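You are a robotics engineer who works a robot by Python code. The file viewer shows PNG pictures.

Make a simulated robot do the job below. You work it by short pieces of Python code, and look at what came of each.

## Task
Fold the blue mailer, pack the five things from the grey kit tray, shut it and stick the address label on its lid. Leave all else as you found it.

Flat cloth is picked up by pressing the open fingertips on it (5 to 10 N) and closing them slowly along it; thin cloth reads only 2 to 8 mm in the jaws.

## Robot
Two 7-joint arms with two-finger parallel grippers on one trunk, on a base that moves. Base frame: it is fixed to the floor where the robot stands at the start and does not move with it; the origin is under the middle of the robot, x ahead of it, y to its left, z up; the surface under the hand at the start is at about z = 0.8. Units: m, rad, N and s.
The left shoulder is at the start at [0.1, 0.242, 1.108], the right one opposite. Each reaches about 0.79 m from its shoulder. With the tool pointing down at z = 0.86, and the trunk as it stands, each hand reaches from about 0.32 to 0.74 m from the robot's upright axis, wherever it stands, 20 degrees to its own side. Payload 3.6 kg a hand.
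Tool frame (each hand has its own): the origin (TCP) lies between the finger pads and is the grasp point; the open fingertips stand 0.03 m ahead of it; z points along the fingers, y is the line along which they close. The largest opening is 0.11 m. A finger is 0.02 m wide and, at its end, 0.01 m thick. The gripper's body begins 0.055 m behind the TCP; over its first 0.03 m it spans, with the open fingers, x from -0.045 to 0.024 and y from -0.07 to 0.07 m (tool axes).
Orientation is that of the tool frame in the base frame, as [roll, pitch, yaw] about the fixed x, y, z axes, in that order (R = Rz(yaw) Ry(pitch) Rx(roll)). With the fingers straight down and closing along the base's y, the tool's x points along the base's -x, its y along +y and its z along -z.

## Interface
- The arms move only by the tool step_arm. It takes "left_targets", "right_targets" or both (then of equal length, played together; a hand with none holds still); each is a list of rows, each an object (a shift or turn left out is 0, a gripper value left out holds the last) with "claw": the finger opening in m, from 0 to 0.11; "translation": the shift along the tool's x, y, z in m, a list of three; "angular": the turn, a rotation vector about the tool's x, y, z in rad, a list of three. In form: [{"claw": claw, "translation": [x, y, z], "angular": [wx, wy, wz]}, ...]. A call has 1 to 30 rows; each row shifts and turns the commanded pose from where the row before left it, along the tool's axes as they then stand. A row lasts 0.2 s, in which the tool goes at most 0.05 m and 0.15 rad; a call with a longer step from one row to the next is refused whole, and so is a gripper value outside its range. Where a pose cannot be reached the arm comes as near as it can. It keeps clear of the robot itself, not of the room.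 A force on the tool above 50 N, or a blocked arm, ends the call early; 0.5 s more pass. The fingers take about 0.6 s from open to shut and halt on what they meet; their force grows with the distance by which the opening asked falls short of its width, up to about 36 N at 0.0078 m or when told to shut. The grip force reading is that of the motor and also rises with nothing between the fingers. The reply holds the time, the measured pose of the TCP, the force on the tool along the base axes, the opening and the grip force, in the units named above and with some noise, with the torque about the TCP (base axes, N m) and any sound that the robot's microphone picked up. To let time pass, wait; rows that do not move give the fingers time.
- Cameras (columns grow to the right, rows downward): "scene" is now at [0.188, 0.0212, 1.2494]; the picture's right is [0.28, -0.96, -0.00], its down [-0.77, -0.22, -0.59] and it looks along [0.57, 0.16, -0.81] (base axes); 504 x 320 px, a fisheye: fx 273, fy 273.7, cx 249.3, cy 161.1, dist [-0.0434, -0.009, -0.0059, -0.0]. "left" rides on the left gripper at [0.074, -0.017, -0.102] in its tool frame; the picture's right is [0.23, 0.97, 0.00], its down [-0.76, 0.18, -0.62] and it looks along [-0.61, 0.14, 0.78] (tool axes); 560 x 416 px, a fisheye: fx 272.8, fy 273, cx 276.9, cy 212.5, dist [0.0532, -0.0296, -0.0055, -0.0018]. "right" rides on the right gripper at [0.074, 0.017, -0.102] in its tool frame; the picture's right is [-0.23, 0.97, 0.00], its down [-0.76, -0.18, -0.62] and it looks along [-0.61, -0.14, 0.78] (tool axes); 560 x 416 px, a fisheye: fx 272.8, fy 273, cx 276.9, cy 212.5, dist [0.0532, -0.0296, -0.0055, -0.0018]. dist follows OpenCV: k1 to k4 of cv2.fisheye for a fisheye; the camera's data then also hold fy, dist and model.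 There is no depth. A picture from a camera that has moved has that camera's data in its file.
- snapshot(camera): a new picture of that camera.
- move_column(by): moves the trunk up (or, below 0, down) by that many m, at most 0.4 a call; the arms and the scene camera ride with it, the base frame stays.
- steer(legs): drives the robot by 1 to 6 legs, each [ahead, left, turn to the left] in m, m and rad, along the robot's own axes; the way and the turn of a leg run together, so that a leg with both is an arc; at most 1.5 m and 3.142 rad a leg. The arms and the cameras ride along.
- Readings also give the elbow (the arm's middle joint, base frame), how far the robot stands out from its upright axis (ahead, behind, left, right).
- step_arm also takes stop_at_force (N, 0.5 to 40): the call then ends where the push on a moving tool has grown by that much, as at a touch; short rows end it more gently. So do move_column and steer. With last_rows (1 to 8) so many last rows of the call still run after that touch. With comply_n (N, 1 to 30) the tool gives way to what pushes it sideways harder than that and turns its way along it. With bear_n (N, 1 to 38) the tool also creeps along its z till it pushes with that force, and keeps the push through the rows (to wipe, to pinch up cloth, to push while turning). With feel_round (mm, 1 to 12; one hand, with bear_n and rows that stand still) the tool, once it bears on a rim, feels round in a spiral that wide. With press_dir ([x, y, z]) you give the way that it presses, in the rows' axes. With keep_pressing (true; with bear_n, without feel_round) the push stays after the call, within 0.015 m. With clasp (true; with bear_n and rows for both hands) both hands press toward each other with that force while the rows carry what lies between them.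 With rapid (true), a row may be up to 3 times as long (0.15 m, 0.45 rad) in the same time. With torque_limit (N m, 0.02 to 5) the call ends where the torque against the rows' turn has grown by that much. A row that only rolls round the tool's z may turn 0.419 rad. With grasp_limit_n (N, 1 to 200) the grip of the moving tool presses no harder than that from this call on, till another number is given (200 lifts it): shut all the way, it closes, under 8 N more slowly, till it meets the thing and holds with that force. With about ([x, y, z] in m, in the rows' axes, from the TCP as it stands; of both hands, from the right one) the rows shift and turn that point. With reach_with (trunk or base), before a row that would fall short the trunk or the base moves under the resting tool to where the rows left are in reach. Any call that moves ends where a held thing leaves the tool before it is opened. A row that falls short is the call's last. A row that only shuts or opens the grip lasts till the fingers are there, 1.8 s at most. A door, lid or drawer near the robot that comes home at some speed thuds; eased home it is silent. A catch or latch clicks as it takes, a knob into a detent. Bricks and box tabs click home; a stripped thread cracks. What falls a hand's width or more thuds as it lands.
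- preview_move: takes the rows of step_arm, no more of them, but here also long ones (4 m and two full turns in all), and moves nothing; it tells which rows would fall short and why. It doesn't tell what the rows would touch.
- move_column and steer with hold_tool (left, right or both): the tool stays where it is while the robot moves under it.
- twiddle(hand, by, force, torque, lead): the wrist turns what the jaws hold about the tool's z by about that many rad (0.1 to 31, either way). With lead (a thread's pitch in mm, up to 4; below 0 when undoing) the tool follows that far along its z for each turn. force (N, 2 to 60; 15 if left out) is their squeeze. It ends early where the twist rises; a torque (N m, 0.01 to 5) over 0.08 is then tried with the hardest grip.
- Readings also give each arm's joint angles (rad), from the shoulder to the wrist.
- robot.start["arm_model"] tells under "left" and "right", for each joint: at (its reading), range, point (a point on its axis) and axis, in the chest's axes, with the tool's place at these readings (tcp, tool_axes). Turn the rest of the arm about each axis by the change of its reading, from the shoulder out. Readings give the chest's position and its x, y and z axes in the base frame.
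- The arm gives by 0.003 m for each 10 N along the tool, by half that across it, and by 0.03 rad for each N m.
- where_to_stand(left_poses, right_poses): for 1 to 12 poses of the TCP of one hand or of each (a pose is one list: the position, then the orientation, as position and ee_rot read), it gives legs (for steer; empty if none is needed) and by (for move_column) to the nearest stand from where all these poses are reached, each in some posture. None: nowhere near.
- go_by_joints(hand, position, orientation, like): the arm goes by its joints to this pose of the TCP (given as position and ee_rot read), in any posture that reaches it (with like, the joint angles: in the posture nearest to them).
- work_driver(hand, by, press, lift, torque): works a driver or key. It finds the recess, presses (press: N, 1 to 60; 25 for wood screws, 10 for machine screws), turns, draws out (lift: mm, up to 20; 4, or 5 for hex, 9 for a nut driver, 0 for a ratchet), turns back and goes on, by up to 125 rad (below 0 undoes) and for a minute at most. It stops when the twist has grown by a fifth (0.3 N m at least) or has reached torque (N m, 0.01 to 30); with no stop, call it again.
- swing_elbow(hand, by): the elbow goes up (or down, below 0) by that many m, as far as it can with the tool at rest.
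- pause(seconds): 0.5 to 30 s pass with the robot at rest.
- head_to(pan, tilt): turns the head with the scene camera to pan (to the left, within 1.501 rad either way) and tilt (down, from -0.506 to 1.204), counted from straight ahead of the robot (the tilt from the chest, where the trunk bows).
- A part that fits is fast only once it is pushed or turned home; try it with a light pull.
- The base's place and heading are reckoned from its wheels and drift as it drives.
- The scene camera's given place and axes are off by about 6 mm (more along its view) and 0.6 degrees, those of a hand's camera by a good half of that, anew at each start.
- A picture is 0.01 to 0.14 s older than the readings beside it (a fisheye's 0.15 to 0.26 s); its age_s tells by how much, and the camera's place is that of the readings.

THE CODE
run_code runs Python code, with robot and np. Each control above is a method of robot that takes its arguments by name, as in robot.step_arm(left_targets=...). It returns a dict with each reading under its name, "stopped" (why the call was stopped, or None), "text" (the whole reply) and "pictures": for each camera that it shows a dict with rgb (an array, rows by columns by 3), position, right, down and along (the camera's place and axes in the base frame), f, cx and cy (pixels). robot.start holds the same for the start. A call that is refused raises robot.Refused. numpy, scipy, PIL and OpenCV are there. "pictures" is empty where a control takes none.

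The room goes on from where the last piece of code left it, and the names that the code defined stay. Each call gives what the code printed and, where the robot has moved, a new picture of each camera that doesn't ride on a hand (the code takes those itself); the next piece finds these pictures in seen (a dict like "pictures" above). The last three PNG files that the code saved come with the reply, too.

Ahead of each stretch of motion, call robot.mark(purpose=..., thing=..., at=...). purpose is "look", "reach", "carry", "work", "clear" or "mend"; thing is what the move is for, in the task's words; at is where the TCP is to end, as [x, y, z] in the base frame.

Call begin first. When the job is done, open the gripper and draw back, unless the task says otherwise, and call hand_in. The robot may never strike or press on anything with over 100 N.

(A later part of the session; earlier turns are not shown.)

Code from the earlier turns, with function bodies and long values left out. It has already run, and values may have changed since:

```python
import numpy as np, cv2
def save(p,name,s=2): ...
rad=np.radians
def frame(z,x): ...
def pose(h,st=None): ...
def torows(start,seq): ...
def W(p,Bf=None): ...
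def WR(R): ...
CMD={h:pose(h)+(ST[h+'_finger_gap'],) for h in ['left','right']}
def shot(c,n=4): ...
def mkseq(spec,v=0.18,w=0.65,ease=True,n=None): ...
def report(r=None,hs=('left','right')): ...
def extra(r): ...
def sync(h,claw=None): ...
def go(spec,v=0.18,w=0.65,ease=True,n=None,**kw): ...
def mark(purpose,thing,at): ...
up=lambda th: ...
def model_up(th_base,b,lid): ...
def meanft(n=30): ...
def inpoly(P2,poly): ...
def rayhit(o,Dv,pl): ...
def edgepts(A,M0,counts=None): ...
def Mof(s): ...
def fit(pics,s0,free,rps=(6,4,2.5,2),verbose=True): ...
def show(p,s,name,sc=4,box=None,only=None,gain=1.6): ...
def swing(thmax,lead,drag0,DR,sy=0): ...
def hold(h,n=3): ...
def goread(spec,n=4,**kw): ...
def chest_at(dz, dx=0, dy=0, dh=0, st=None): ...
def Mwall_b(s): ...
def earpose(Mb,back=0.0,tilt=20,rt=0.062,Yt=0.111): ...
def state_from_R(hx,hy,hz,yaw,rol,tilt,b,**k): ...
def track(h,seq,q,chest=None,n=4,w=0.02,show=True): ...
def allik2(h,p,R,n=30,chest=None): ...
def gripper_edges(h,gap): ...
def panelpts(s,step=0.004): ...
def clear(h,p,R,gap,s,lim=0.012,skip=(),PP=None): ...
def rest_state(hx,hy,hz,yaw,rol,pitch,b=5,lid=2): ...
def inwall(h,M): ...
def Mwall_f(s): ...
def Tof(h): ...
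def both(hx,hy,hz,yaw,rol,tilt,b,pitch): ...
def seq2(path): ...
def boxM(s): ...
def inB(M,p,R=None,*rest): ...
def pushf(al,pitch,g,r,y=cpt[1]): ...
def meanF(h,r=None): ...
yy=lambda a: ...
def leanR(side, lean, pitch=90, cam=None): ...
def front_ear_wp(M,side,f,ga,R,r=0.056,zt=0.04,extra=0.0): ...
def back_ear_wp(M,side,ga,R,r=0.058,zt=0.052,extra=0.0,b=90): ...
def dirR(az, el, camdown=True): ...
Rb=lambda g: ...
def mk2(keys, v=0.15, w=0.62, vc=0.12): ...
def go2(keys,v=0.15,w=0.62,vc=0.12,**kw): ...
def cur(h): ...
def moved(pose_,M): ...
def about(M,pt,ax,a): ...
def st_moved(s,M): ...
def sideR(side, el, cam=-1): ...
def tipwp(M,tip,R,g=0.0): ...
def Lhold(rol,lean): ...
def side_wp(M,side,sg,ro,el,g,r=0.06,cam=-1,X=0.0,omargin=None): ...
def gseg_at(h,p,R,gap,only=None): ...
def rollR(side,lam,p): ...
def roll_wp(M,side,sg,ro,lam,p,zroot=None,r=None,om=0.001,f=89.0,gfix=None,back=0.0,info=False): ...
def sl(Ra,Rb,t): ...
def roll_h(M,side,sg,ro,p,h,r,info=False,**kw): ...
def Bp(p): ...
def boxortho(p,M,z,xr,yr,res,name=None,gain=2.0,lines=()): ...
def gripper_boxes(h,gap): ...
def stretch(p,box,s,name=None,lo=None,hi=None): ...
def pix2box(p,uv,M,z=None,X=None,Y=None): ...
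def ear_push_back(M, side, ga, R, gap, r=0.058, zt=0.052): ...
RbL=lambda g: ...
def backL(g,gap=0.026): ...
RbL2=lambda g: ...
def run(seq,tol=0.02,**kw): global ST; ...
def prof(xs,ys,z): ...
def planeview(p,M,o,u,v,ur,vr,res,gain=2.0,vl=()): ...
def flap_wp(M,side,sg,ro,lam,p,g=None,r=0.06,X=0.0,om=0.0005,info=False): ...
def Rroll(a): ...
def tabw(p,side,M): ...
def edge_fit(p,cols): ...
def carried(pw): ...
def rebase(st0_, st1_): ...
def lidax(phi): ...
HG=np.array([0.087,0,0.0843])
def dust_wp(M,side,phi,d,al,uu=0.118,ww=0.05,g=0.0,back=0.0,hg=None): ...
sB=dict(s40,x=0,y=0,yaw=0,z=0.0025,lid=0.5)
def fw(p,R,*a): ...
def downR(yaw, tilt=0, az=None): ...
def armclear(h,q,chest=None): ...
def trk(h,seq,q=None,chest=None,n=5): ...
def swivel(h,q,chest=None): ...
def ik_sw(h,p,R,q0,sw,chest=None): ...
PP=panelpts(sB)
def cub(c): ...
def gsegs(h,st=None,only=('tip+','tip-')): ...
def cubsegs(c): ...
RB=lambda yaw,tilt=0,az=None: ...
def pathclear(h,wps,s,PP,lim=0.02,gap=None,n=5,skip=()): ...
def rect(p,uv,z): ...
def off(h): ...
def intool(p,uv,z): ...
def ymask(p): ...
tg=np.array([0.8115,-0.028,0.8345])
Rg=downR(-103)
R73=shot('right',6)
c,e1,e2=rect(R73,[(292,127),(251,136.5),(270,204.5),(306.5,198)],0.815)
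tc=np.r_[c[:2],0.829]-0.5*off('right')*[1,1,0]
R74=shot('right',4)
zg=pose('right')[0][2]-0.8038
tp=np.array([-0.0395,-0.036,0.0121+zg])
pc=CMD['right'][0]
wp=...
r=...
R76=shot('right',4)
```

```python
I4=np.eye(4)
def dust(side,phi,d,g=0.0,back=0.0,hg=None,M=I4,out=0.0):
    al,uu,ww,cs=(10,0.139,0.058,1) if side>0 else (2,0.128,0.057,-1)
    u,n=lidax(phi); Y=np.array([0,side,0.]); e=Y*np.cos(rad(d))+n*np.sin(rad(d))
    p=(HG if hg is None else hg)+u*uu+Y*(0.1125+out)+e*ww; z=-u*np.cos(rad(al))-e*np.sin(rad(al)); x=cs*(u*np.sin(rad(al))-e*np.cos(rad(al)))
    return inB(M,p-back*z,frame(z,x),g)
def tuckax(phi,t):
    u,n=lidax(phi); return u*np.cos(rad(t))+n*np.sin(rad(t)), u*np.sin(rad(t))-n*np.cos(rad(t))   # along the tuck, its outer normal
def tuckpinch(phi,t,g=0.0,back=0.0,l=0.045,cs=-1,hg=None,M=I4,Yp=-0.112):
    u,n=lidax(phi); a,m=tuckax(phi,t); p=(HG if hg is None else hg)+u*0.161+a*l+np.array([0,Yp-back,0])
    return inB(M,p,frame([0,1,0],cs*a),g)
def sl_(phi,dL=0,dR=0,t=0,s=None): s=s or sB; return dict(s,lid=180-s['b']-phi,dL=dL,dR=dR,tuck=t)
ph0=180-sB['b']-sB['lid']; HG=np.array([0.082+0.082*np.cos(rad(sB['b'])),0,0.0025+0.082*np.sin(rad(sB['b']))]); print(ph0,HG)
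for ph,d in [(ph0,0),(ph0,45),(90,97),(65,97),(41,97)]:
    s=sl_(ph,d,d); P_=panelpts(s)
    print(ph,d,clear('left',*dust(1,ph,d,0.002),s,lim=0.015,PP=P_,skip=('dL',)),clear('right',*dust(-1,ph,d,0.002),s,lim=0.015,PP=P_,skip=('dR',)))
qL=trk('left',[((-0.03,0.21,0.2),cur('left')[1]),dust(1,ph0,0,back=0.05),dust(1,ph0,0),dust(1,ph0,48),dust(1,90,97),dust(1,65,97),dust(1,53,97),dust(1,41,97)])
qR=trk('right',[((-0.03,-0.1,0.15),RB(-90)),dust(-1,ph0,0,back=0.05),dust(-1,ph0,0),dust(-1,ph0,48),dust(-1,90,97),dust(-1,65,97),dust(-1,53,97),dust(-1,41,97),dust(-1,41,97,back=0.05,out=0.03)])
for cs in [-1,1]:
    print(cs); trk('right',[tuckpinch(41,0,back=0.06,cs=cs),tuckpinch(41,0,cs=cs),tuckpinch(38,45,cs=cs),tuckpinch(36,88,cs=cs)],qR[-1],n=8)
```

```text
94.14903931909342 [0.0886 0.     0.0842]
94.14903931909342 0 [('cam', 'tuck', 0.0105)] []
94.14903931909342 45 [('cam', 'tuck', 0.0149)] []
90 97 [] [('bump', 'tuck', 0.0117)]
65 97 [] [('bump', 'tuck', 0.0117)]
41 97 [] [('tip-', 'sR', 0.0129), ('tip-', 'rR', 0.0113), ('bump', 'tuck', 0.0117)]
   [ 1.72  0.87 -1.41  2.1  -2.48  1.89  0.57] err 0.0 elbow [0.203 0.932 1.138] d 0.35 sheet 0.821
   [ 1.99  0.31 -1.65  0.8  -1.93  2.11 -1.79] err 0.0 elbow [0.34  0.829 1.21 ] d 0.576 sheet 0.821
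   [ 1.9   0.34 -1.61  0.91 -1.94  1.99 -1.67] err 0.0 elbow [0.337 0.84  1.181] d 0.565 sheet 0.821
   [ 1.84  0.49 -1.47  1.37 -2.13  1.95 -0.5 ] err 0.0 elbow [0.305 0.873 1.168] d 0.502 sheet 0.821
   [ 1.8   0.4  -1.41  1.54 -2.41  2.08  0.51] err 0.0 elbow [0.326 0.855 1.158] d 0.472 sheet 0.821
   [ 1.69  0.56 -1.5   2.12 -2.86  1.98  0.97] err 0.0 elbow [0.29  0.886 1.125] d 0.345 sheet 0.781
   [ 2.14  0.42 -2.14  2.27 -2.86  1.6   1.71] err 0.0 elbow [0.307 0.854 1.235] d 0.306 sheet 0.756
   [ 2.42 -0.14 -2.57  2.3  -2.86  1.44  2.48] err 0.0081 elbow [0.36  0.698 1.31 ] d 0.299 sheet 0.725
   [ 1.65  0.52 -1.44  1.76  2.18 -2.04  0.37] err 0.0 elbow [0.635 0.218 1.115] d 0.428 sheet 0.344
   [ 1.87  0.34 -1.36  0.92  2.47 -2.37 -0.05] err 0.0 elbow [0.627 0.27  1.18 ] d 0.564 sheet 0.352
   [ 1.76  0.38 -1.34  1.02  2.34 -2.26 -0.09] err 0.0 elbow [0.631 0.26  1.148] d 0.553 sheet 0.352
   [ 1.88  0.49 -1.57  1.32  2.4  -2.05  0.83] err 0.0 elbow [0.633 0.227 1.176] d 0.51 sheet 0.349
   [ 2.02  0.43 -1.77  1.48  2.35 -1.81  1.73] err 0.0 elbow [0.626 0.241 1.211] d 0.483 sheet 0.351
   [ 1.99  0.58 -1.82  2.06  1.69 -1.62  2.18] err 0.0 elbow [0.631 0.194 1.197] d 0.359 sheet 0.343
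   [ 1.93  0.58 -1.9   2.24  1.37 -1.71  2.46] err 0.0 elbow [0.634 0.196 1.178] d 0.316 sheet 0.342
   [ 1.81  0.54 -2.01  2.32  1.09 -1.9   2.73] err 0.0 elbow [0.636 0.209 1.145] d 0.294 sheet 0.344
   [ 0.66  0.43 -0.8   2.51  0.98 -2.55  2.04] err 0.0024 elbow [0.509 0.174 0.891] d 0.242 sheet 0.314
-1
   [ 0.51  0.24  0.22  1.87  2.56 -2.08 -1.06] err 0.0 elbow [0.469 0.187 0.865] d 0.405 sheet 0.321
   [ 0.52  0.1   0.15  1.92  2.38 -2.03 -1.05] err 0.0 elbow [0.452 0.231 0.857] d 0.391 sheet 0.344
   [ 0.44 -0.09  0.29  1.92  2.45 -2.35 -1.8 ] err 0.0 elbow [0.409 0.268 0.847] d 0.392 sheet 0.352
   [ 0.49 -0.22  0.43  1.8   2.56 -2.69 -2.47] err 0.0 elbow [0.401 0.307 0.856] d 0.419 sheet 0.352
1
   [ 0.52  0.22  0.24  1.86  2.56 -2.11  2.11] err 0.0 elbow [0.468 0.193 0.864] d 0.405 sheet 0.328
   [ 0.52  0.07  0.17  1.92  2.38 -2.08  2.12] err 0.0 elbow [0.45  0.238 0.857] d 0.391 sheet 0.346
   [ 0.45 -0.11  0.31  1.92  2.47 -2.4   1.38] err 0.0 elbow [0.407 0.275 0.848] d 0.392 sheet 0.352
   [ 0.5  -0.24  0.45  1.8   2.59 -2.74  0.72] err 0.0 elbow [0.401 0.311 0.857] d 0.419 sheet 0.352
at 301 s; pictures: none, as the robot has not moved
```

```python
DP={1:(6,0.143,0.058,1),-1:(2,0.132,0.057,-1)}
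def dust(side,phi,d,g=0.0,back=0.0,hg=None,M=I4,out=0.0):
    al,uu,ww,cs=DP[side]
    u,n=lidax(phi); Y=np.array([0,side,0.]); e=Y*np.cos(rad(d))+n*np.sin(rad(d))
    p=(HG if hg is None else hg)+u*uu+Y*(0.1125+out)+e*ww; z=-u*np.cos(rad(al))-e*np.sin(rad(al)); x=cs*(u*np.sin(rad(al))-e*np.cos(rad(al)))
    return inB(M,p-back*z,frame(z,x),g)
def tuckpinch(side,phi,t,g=0.0,back=0.0,l=0.045,cs=-1,hg=None,M=I4,Yp=0.112):
    u,n=lidax(phi); a,m=tuckax(phi,t); p=(HG if hg is None else hg)+u*0.161+a*l+np.array([0,side*(Yp+back),0])
    return inB(M,p,frame([0,-side,0],cs*a),g)
for dz in [0.08,0.12]:
    ch=chest_at(dz); print('== trunk',dz)
    qL=trk('left',[((-0.03,0.21,0.2),cur('left')[1]),dust(1,ph0,0,back=0.045),dust(1,ph0,0),dust(1,90,97),dust(1,65,97),dust(1,53,97),dust(1,44,97),dust(1,44,97,back=0.032)],chest=ch,n=8)
    for cs in [-1,1]: print(cs); trk('left',[tuckpinch(1,44,0,back=0.06,cs=cs),tuckpinch(1,44,0,cs=cs),tuckpinch(1,36,88,cs=cs)],qL[-1],n=8,chest=ch)
    qR=trk('right',[((-0.03,-0.1,0.15),RB(-90)),dust(-1,ph0,0,back=0.045),dust(-1,ph0,0),dust(-1,90,97),dust(-1,65,97),dust(-1,53,97),dust(-1,44,97),dust(-1,44,97,back=0.04)],chest=ch,n=8)
    for cs in [-1]: print(cs); trk('right',[tuckpinch(-1,44,0,back=0.06,cs=cs),tuckpinch(-1,44,0,cs=cs),tuckpinch(-1,36,88,cs=cs)],qR[-1],n=8,chest=ch)
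```

```text
== trunk 0.08
   [ 1.49  0.82 -1.49  1.97 -2.57  1.68  0.63] err 0.0 elbow [0.187 0.914 1.18 ] d 0.38 sheet 0.836
   [ 1.78  0.13 -1.71  0.51 -1.94  1.99 -1.88] err 0.0 elbow [0.349 0.777 1.249] d 0.595 sheet 0.836
   [ 1.7   0.16 -1.69  0.58 -1.94  1.88 -1.79] err 0.0 elbow [0.345 0.785 1.225] d 0.592 sheet 0.836
   [ 1.61  0.33 -1.48  1.34 -2.36  1.91  0.48] err 0.0 elbow [0.314 0.827 1.204] d 0.507 sheet 0.836
   [ 1.47  0.52 -1.56  1.94 -2.86  1.77  0.99] err 0.0 elbow [0.265 0.867 1.163] d 0.387 sheet 0.788
   [ 1.96  0.31 -2.31  2.08 -2.86  1.36  1.87] err 0.0 elbow [0.307 0.825 1.288] d 0.355 sheet 0.761
   [ 2.09 -0.02 -2.57  2.07 -2.86  1.31  2.3 ] err 0.0083 elbow [0.35  0.739 1.324] d 0.357 sheet 0.736
   [ 2.18 -0.06 -2.57  2.19 -2.86  1.36  2.38] err 0.0077 elbow [0.346 0.722 1.348] d 0.327 sheet 0.725
-1
   [ 1.21  0.95 -1.51  1.51 -0.39  1.22  0.03] err 0.0 elbow [0.132 0.918 1.13 ] d 0.477 sheet 0.836
   [ 1.21  0.85 -1.51  1.58 -0.34  1.03  0.1 ] err 0.0 elbow [0.158 0.908 1.12 ] d 0.465 sheet 0.836
   [ 0.84  0.73 -1.17  1.39 -0.69  1.18 -1.59] err 0.0 elbow [0.148 0.87  1.043] d 0.498 sheet 0.836
1
   [ 0.51  0.44 -0.16  1.51 -1.66  1.79 -2.65] err 0.0 elbow [0.14  0.801 0.973] d 0.476 sheet 0.836
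   [ 0.51  0.33 -0.21  1.58 -1.73  1.68 -2.55] err 0.0 elbow [0.159 0.773 0.96 ] d 0.465 sheet 0.836
   [ 1.38  0.71 -2.07  1.39 -2.4  -1.19 -1.46] err 0.0 elbow [0.206 0.895 1.134] d 0.498 sheet 0.836
   [ 1.4   0.47 -1.44  1.59  1.94 -1.92  0.18] err 0.0 elbow [0.6   0.218 1.145] d 0.462 sheet 0.354
   [ 1.64  0.26 -1.31  0.73  2.19 -2.18 -0.31] err 0.0 elbow [0.596 0.286 1.217] d 0.581 sheet 0.372
   [ 1.56  0.28 -1.31  0.77  2.1  -2.08 -0.35] err 0.0 elbow [0.596 0.281 1.192] d 0.578 sheet 0.371
   [ 1.71  0.39 -1.67  1.34  2.13 -1.78  1.65] err 0.0 elbow [0.606 0.246 1.227] d 0.507 sheet 0.369
   [ 1.63  0.57 -1.75  1.93  1.45 -1.6   2.1 ] err 0.0 elbow [0.61  0.19  1.203] d 0.39 sheet 0.353
   [ 1.54  0.59 -1.82  2.07  1.11 -1.67  2.33] err 0.0 elbow [0.607 0.183 1.175] d 0.356 sheet 0.345
   [ 1.44  0.58 -1.89  2.11  0.86 -1.76  2.49] err 0.0 elbow [0.601 0.183 1.148] d 0.347 sheet 0.341
   [ 1.47  0.59 -1.86  2.25  0.97 -1.92  2.58] err 0.0 elbow [0.603 0.179 1.155] d 0.312 sheet 0.34
-1
   [ 1.87  0.89 -2.57  1.74 -1.99 -1.18  3.  ] err 0.0179 elbow [0.59  0.083 1.237] d 0.431 sheet 0.308
   [ 1.87  0.73 -2.57  1.74 -1.89 -1.16  3.  ] err 0.0094 elbow [0.603 0.13  1.245] d 0.433 sheet 0.336
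   [ 1.54  0.7  -2.36  1.46 -2.1  -1.26  1.51] err 0.0 elbow [0.601 0.14  1.166] d 0.486 sheet 0.322
== trunk 0.12
   [ 1.38  0.78 -1.52  1.88 -2.6   1.58  0.65] err 0.0 elbow [0.18  0.901 1.202] d 0.402 sheet 0.844
   [ 1.67 -0.02 -1.9   0.19 -1.75  1.91 -2.01] err 0.0031 elbow [0.356 0.729 1.261] d 0.603 sheet 0.842
   [ 1.64 -0.06 -2.47  0.19 -1.11  1.75 -1.98] err 0.0027 elbow [0.356 0.726 1.238] d 0.603 sheet 0.841
   [ 1.55 -0.28 -0.98  0.03 -2.86  1.94 -0.22] err 0.0409 elbow [0.375 0.652 1.25 ] d 0.601 sheet 0.802
   [ 1.44 -0.39 -1.14  0.03 -2.86  1.69  0.12] err 0.107 elbow [0.374 0.615 1.217] d 0.601 sheet 0.76
   [ 1.93  0.16 -2.49  1.96 -2.86  1.18  2.11] err 0.0 elbow [0.32  0.784 1.329] d 0.383 sheet 0.761
   [ 1.92 -0.   -2.57  1.93 -2.86  1.28  2.23] err 0.0109 elbow [0.345 0.741 1.325] d 0.391 sheet 0.734
   [ 2.   -0.04 -2.57  2.05 -2.86  1.35  2.29] err 0.0112 elbow [0.344 0.729 1.348] d 0.361 sheet 0.722
-1
   [ 1.72  0.72 -2.57  1.56 -1.9  -1.28  3.  ] err 0.0192 elbow [0.196 0.901 1.257] d 0.467 sheet 0.844
   [ 1.72  0.57 -2.57  1.56 -1.81 -1.25  3.  ] err 0.0125 elbow [0.236 0.879 1.259] d 0.469 sheet 0.844
   [ 1.41  0.49 -2.42  1.16 -1.97 -1.46  1.6 ] err 0.0 elbow [0.246 0.856 1.175] d 0.534 sheet 0.844
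1
   [ 0.51  0.41 -0.2   1.34 -1.7   1.83 -2.82] err 0.0 elbow [0.139 0.79  1.014] d 0.507 sheet 0.844
   [ 0.49  0.3  -0.23  1.4  -1.75  1.72 -2.72] err 0.0 elbow [0.156 0.761 1.001] d 0.496 sheet 0.844
   [ 1.26  0.59 -2.09  1.16 -2.31 -1.34 -1.44] err 0.0 elbow [0.216 0.866 1.148] d 0.534 sheet 0.844
   [ 1.29  0.43 -1.45  1.47  1.83 -1.83  0.07] err 0.0 elbow [0.579 0.222 1.165] d 0.485 sheet 0.363
   [ 1.55  0.16 -1.3   0.51  2.05 -2.06 -0.5 ] err 0.0 elbow [0.572 0.309 1.243] d 0.595 sheet 0.388
   [ 1.48  0.16 -1.31  0.52  1.99 -1.95 -0.56] err 0.0 elbow [0.57  0.308 1.22 ] d 0.595 sheet 0.388
   [ 1.56  0.35 -1.63  1.23  2.03 -1.74  1.58] err 0.0 elbow [0.589 0.252 1.237] d 0.524 sheet 0.383
   [ 1.47  0.55 -1.72  1.83  1.34 -1.55  2.03] err 0.0 elbow [0.593 0.189 1.209] d 0.413 sheet 0.359
   [ 1.36  0.57 -1.78  1.95  0.98 -1.59  2.25] err 0.0 elbow [0.586 0.179 1.181] d 0.384 sheet 0.347
   [ 1.27  0.56 -1.84  1.98  0.72 -1.65  2.39] err 0.0 elbow [0.578 0.176 1.154] d 0.379 sheet 0.34
   [ 1.28  0.59 -1.81  2.13  0.8  -1.82  2.47] err 0.0 elbow [0.579 0.167 1.158] d 0.342 sheet 0.336
-1
   [ 1.72  0.8  -2.57  1.6  -1.93 -1.27  3.  ] err 0.0171 elbow [0.586 0.102 1.256] d 0.46 sheet 0.329
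   [ 1.72  0.65 -2.57  1.59 -1.84 -1.24  3.  ] err 0.01 elbow [0.595 0.147 1.259] d 0.462 sheet 0.353
   [ 1.4   0.59 -2.38  1.25 -2.02 -1.4   1.55] err 0.0 elbow [0.584 0.164 1.176] d 0.522 sheet 0.339
at 301 s; pictures: none, as the robot has not moved
```

```python
mark('clear','black token',(-0.039,-0.037,0.10))
r=run({'right':[CMD['right'][:2]+(0.032,)]})
r=robot.move_column(by=0.06); ST=r; extra(r); print(r['stopped']); sync('left'); sync('right'); report()
mark('look','blue mailer',cur('right')[0])
r=robot.head_to(pan=-0.05,tilt=0.85); ST=r
S77=shot('scene',6); save(S77,'a.png',3)
pL,RL,_=cur('left'); pR,RR,_=cur('right')
dl=dust(1,ph0,0,0.04,back=0.04); dr=dust(-1,ph0,0,0.04,back=0.05)
wl=[((-0.02,0.215,0.19),sl(RL,dl[1],0.25),0.035),((0.02,0.205,0.262),sl(RL,dl[1],0.7),0.04),(dl[0]+[-0.03,0.008,0.012],sl(RL,dl[1],0.93),0.04),dl]
wr=[((-0.037,-0.042,0.135),RR,0.034),((-0.02,-0.11,0.205),sl(RR,dr[1],0.4),0.04),((0.03,-0.165,0.262),sl(RR,dr[1],0.8),0.04),(dr[0]+[-0.03,0,0.008],dr[1],0.04),dr]
pathclear('left',[cur('left')]+wl,sB,PP,0.02,n=7); pathclear('right',[cur('right')]+wr,sB,PP,0.02,n=7)
rest=[dict(left=dust(1,ph0,0),right=dust(-1,ph0,0))]+[dict(left=dust(1,p_,d_),right=dust(-1,p_,d_)) for p_,d_ in [(ph0,32),(ph0,65),(90,97),(77,97),(65,97),(53,97),(44,97)]]
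sq=mkseq({'left':wl,'right':wr},v=0.16)
full={h:sq[h][::3]+[sq[h][-1]]+[(W(k[h][0]),WR(k[h][1]),0.0) for k in rest] for h in sq}
o=robot.preview_move(**{h+'_targets':torows(CMD[h][:2],full[h]) for h in full}); print(len(full['left']),o['text'])
```

```text
>> right joints allow a turn about the tool's z of: [2.793, -3.491] | stops so far: 2, the hardest at 53 N
  >> stops so far: 2, the hardest at 53 N
None
left: B[-0.0302  0.2097  0.1191] z[ 0.3663 -0.0024 -0.9305] err[0. 0. 0.] F[ 0.3235 -0.4851  0.4   ] T[-0.0233  0.0442 -0.01  ] gap 0.0301 gf 0.1 q[1.257, 0.819, -1.367, 1.967, -2.738, 1.67, 0.604]
right: B[-0.0386 -0.0371  0.1007] z[-0.0004  0.004  -1.    ] err[0. 0. 0.] F[0.0808 0.4043 0.2   ] T[-0.0138  0.0176 -0.01  ] gap 0.0323 gf 0.0 q[1.45, 0.304, -1.58, 1.52, 1.881, -1.77, 0.234]
left near: {}
right near: {('tip+', 'f'): 0.0163, ('fing+', 'f'): 0.0192, ('tip-', 'dR'): 0.0148}
14 left hand would fall short: row 14 (row 14: joint 3, 5 at its end (1 is at the shoulder); short by 0.014 m and 0.087 rad; another posture of the arm reaches the last pose; with reach_with the robot looks for a place from which the rows are in reach)
at 305 s; pictures: scene, a.png
```

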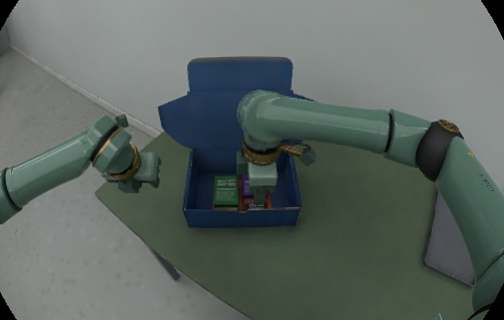

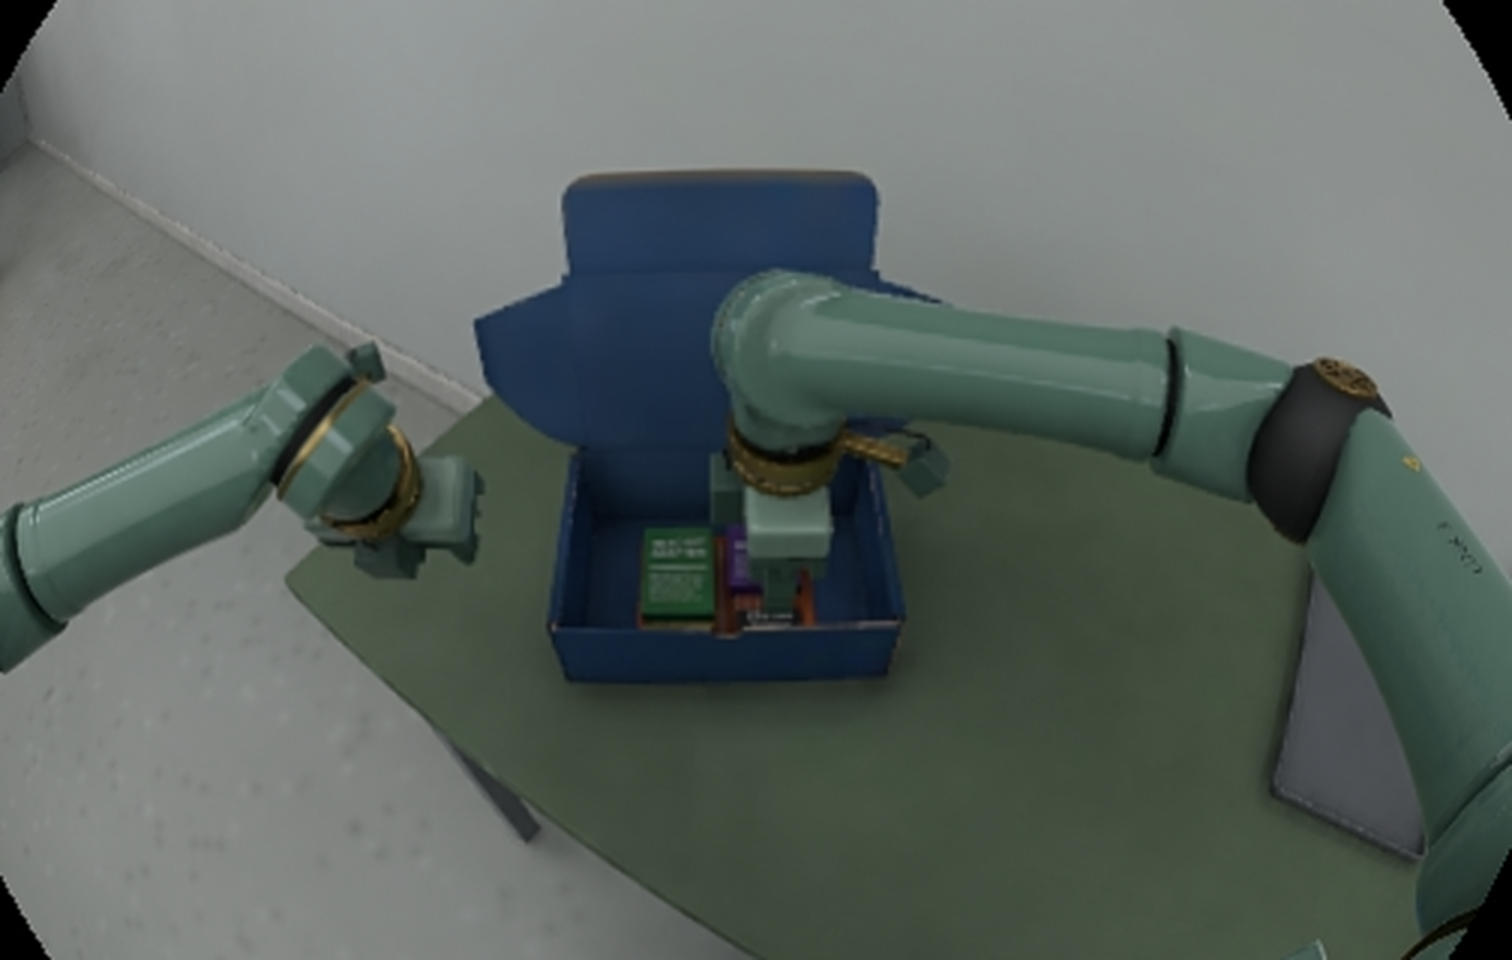

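```python
mark('reach','side flaps of the mailer lid',dust(-1,ph0,0)[0])
r=run(sq); report()
P78={c:shot(c,6) for c in ['scene','left','right']}
s78=fit(list(P78.values()),sB,['x','y','yaw','lid','dL','dR'])
show(P78['left'],s78,'a.png',sc=2,box=(0,0,560,416)); show(P78['right'],s78,'b.png',sc=2,box=(0,0,560,416)); show(P78['scene'],s78,'c.png')
```

```text
>> left joints allow a turn about the tool's z of: [1.222, -5.061] | right joints allow a turn about the tool's z of: [3.491, -3.142] | stops so far: 2, the hardest at 53 N
left: B[0.0983 0.1743 0.2676] z[-0.0708 -0.105  -0.9919] err[-0.0035 -0.0003  0.0011] F[-0.2568 -0.5423 -0.8   ] T[-0.0005  0.0224  0.06  ] gap 0.0393 gf 0.0 q[1.829, 0.23, -1.663, 0.698, -1.986, 2.016, -1.794]
right: B[ 0.1009 -0.168   0.268 ] z[-0.0716  0.0297 -0.997 ] err[-0.0009  0.0033  0.0023] F[-0.0712 -0.8514  0.1   ] T[0.0086 0.0181 0.01  ] gap 0.0401 gf 0.1 q[1.754, 0.291, -1.449, 0.808, 2.335, -2.176, -0.258]
[200, 60, 101] med px 0.38 x=-0.0004, y=-0.0001, yaw=0.1(0.1), lid=-1.4(0.1), dL=0.6(0.9), dR=0.2(0.5)
at 309 s; pictures: scene, a.png, b.png, c.png
```

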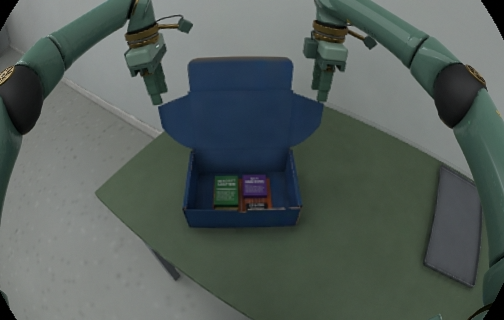

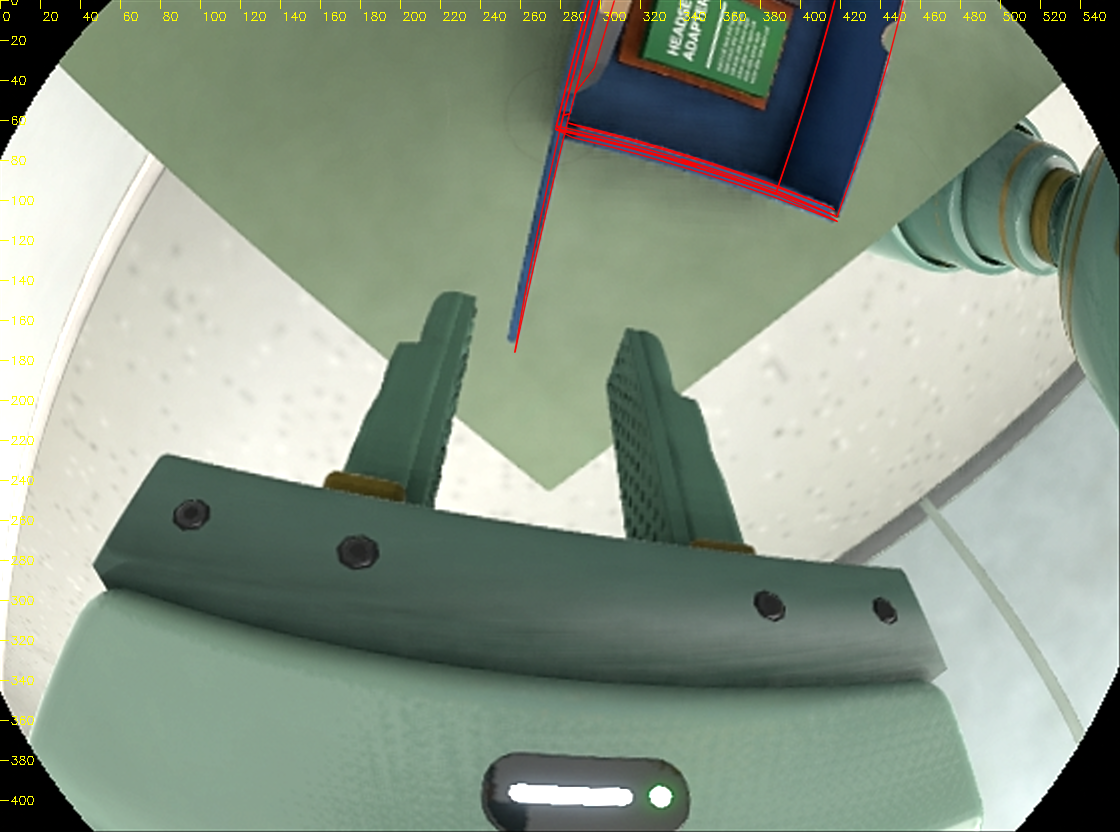

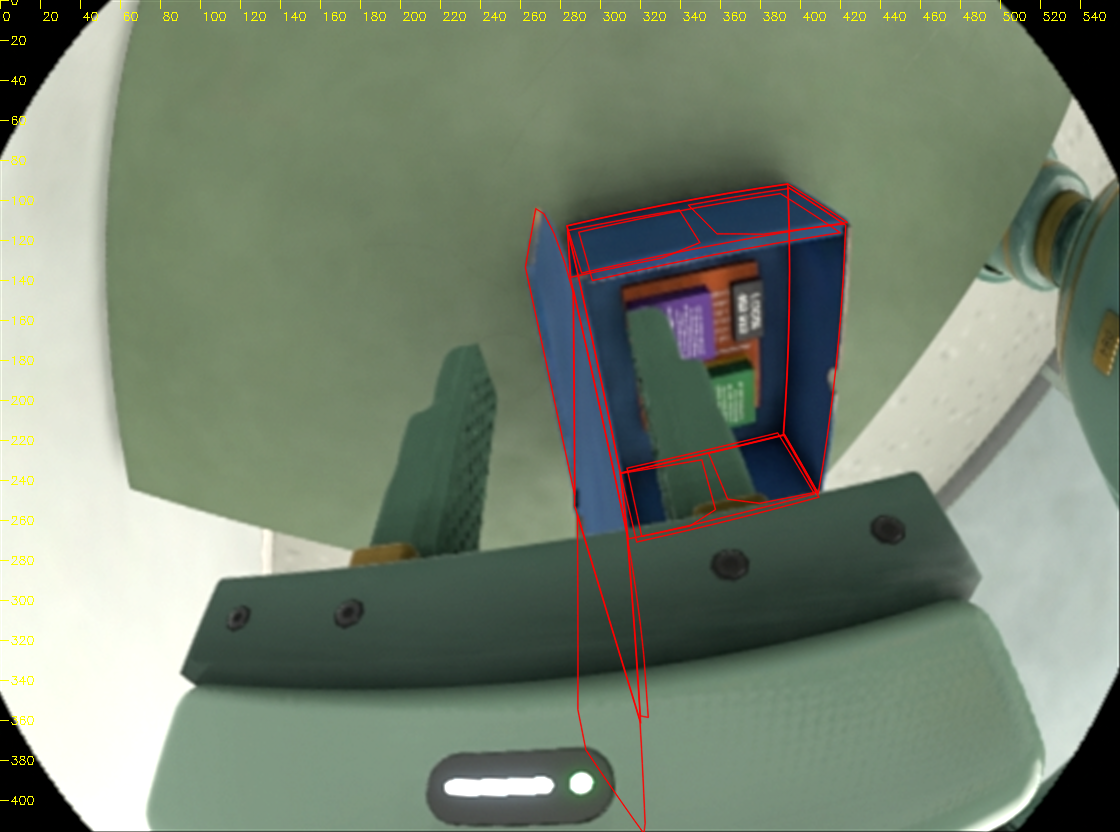

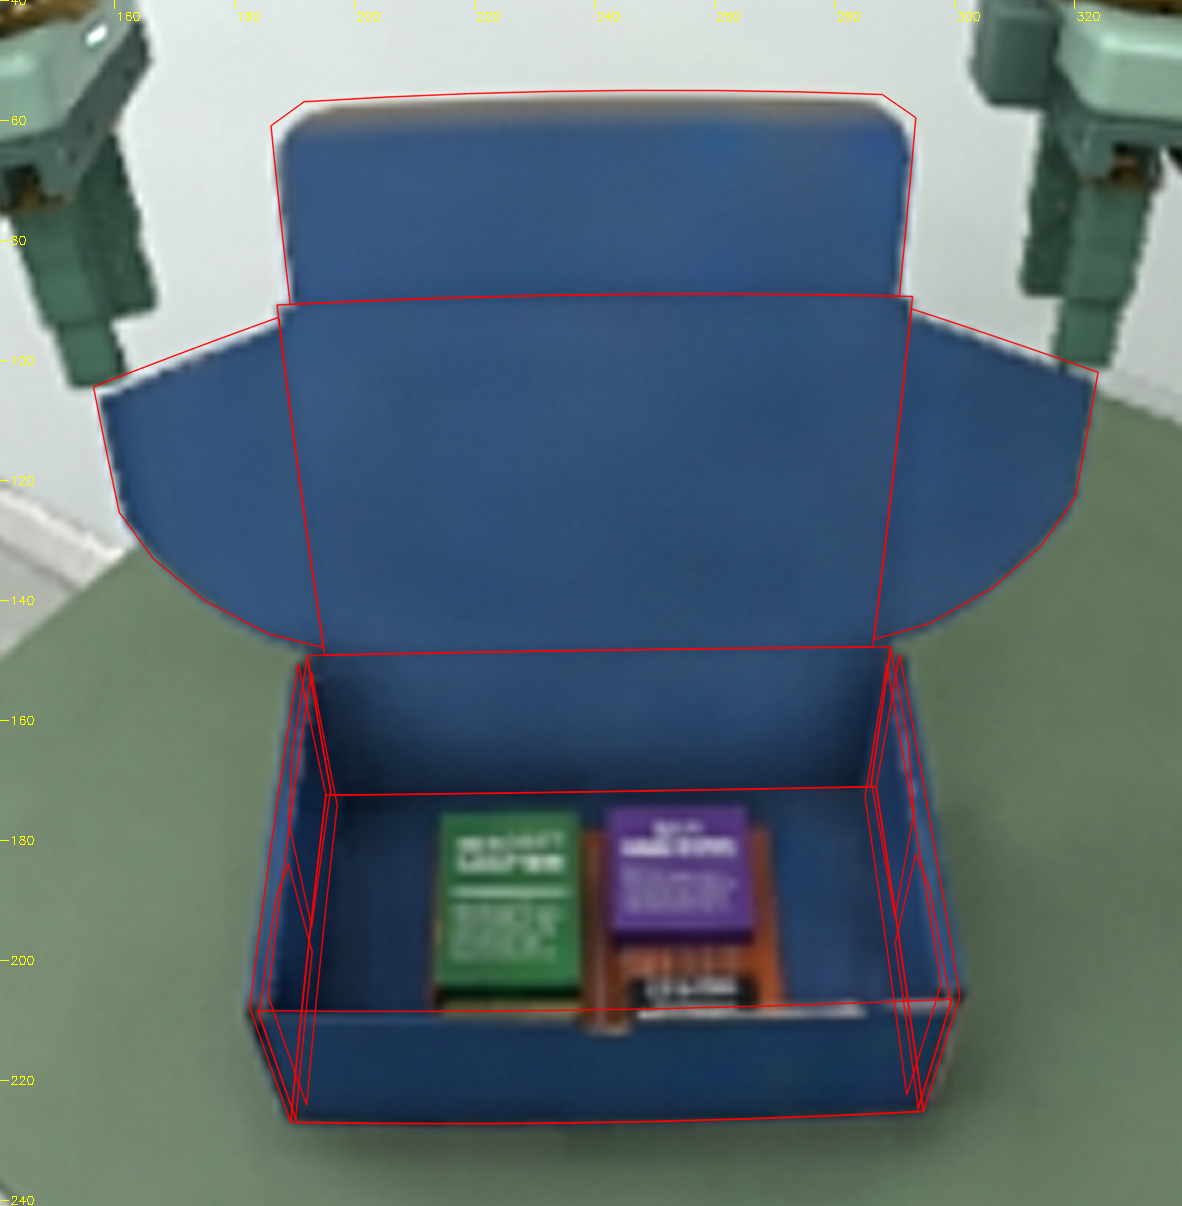

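```python
ph0=95.6
r=go2([dict(left=dust(1,ph0,0,0.03,back=0.015),right=dust(-1,ph0,0,0.03,back=0.018)),dict(left=dust(1,ph0,0,0.02),right=dust(-1,ph0,0,0.02))],v=0.08)
if not r['stopped'] and max(np.linalg.norm(r['left_wrist_force']),np.linalg.norm(r['right_wrist_force']))<4:
    r=run({h:[CMD[h][:2]+(0.0,)] for h in CMD},grasp_limit_n=22); report()
P79={c:shot(c,4) for c in ['scene','left','right']}
s79=dict(s78,lid=180-s78['b']-ph0)
show(P79['left'],s79,'a.png',sc=2,box=(0,0,560,416)); show(P79['scene'],s79,'c.png')
```

```text
preview 5 rows: every row is in reach
  >> left joints allow a turn about the tool's z of: [1.222, -4.887] | right joints allow a turn about the tool's z of: [3.665, -2.793] | stops so far: 2, the hardest at 53 N
left: B[0.1009 0.1709 0.2279] z[-0.0935 -0.1061 -0.9899] err[-0.0017  0.0004  0.0014] F[-0.5279 -0.4139  0.5   ] T[-0.01   0.049 -0.01 ] gap 0.0203 gf 0.1 q[1.756, 0.206, -1.663, 0.66, -1.979, 1.958, -1.784]
right: B[ 0.1015 -0.1705  0.2156] z[-0.0964  0.0321 -0.9948] err[-0.0001 -0.001   0.    ] F[-0.3139  0.038  -0.1   ] T[-0.0043 -0.009  -0.03  ] gap 0.0205 gf 0.0 q[1.658, 0.284, -1.436, 0.789, 2.243, -2.089, -0.328]
  >> left joints allow a turn about the tool's z of: [1.222, -4.887] | right joints allow a turn about the tool's z of: [3.665, -2.793] | stops so far: 2, the hardest at 53 N
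left: B[0.1014 0.1712 0.2275] z[-0.0962 -0.1074 -0.9895] err[-0.0012  0.0007  0.001 ] F[ 1.2653 -0.5992 -0.2   ] T[-0.0124 -0.0495  0.02  ] gap 0.0019 gf 22.1 q[1.756, 0.206, -1.663, 0.656, -1.979, 1.958, -1.782]
right: B[ 0.1016 -0.1704  0.216 ] z[-0.0944  0.033  -0.995 ] err[ 0.0001 -0.0009  0.0004] F[-0.0191  0.8942  0.7   ] T[-0.0071 -0.0851 -0.02  ] gap 0.0021 gf 22.1 q[1.658, 0.286, -1.436, 0.792, 2.243, -2.089, -0.326]
at 312 s; pictures: scene, a.png, c.png
```

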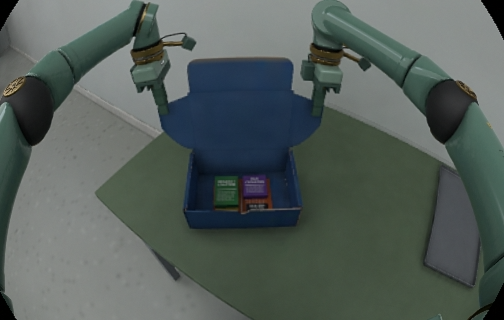

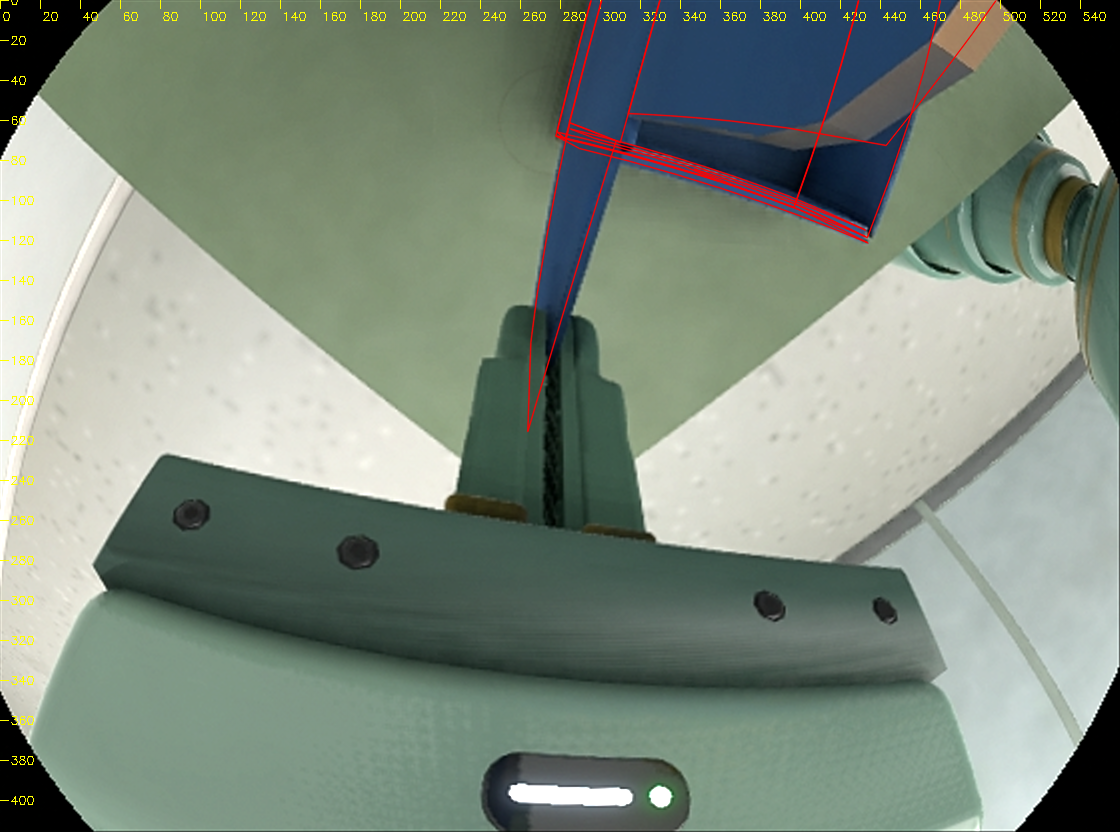

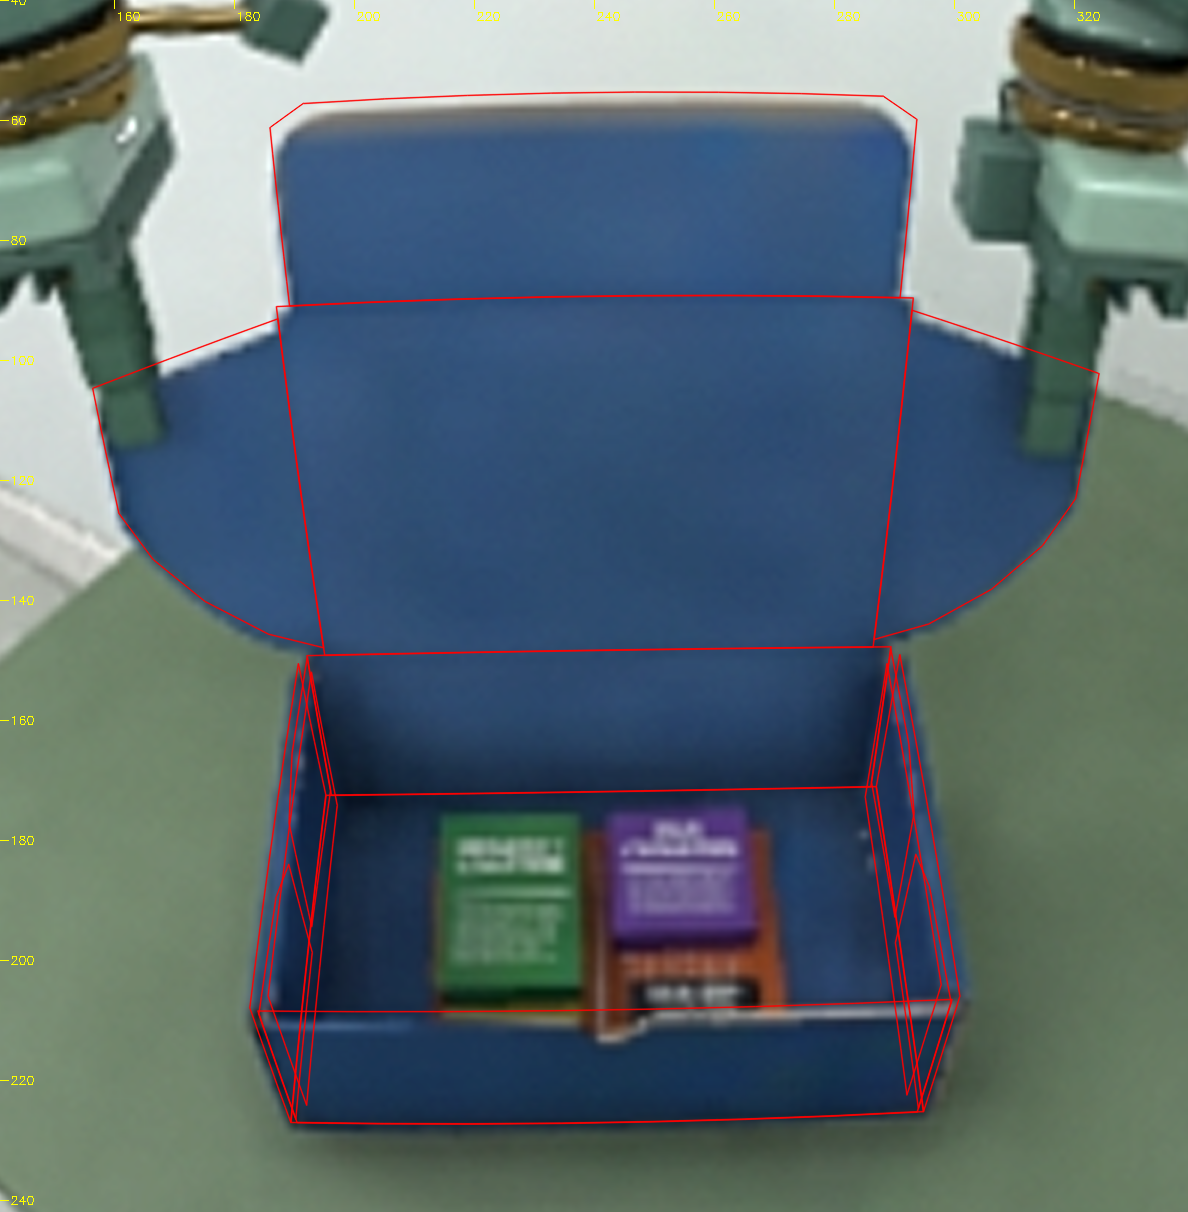

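```python
mark('work','side flaps of the mailer lid',dust(-1,86,97)[0])
keys=[dict(left=dust(1,p_,d_),right=dust(-1,p_,d_)) for p_,d_ in zip(np.linspace(ph0,86,13)[1:],np.linspace(0,97,13)[1:])]
r=go2(keys,v=0.1,w=0.55)
P80={c:shot(c,4) for c in ['scene','left','right']}
s80=fit(list(P80.values()),sl_(86,97,97),['x','y','yaw','b','lid','dL','dR'])
show(P80['left'],s80,'a.png',sc=2,box=(0,0,560,416)); show(P80['right'],s80,'b.png',sc=2,box=(0,0,560,416)); show(P80['scene'],s80,'c.png')
```

```text
preview 17 rows: every row is in reach
  >> left joints allow a turn about the tool's z of: [3.84, -2.618] | right joints allow a turn about the tool's z of: [1.745, -5.236] | stops so far: 2, the hardest at 53 N
left: B[0.0191 0.105  0.2249] z[ 0.1705  0.0159 -0.9852] err[-0.0021 -0.0005  0.002 ] F[ 0.9086 -0.6515 -1.3   ] T[ 0.0509  0.1308 -0.09  ] gap 0.0019 gf 22.3 q[1.611, 0.403, -1.419, 1.531, -2.466, 1.974, 0.553]
right: B[ 0.0206 -0.1044  0.2121] z[ 0.101  -0.0045 -0.9949] err[-0.0024  0.0011  0.0002] F[-0.5279 -0.4139  0.8   ] T[0.028  0.1527 0.1   ] gap 0.0021 gf 22.9 q[1.857, 0.435, -1.808, 1.515, 2.117, -1.634, 1.705]
[137, 157, 26] med px 0.32 x=-0.0017, y=0.0017, yaw=0.7(0.1), b=83.7(0.4), lid=10.3(0.4), dL=96.8(1.1), dR=96.3(0.4)
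at 315 s; pictures: scene, a.png, b.png, c.png
```

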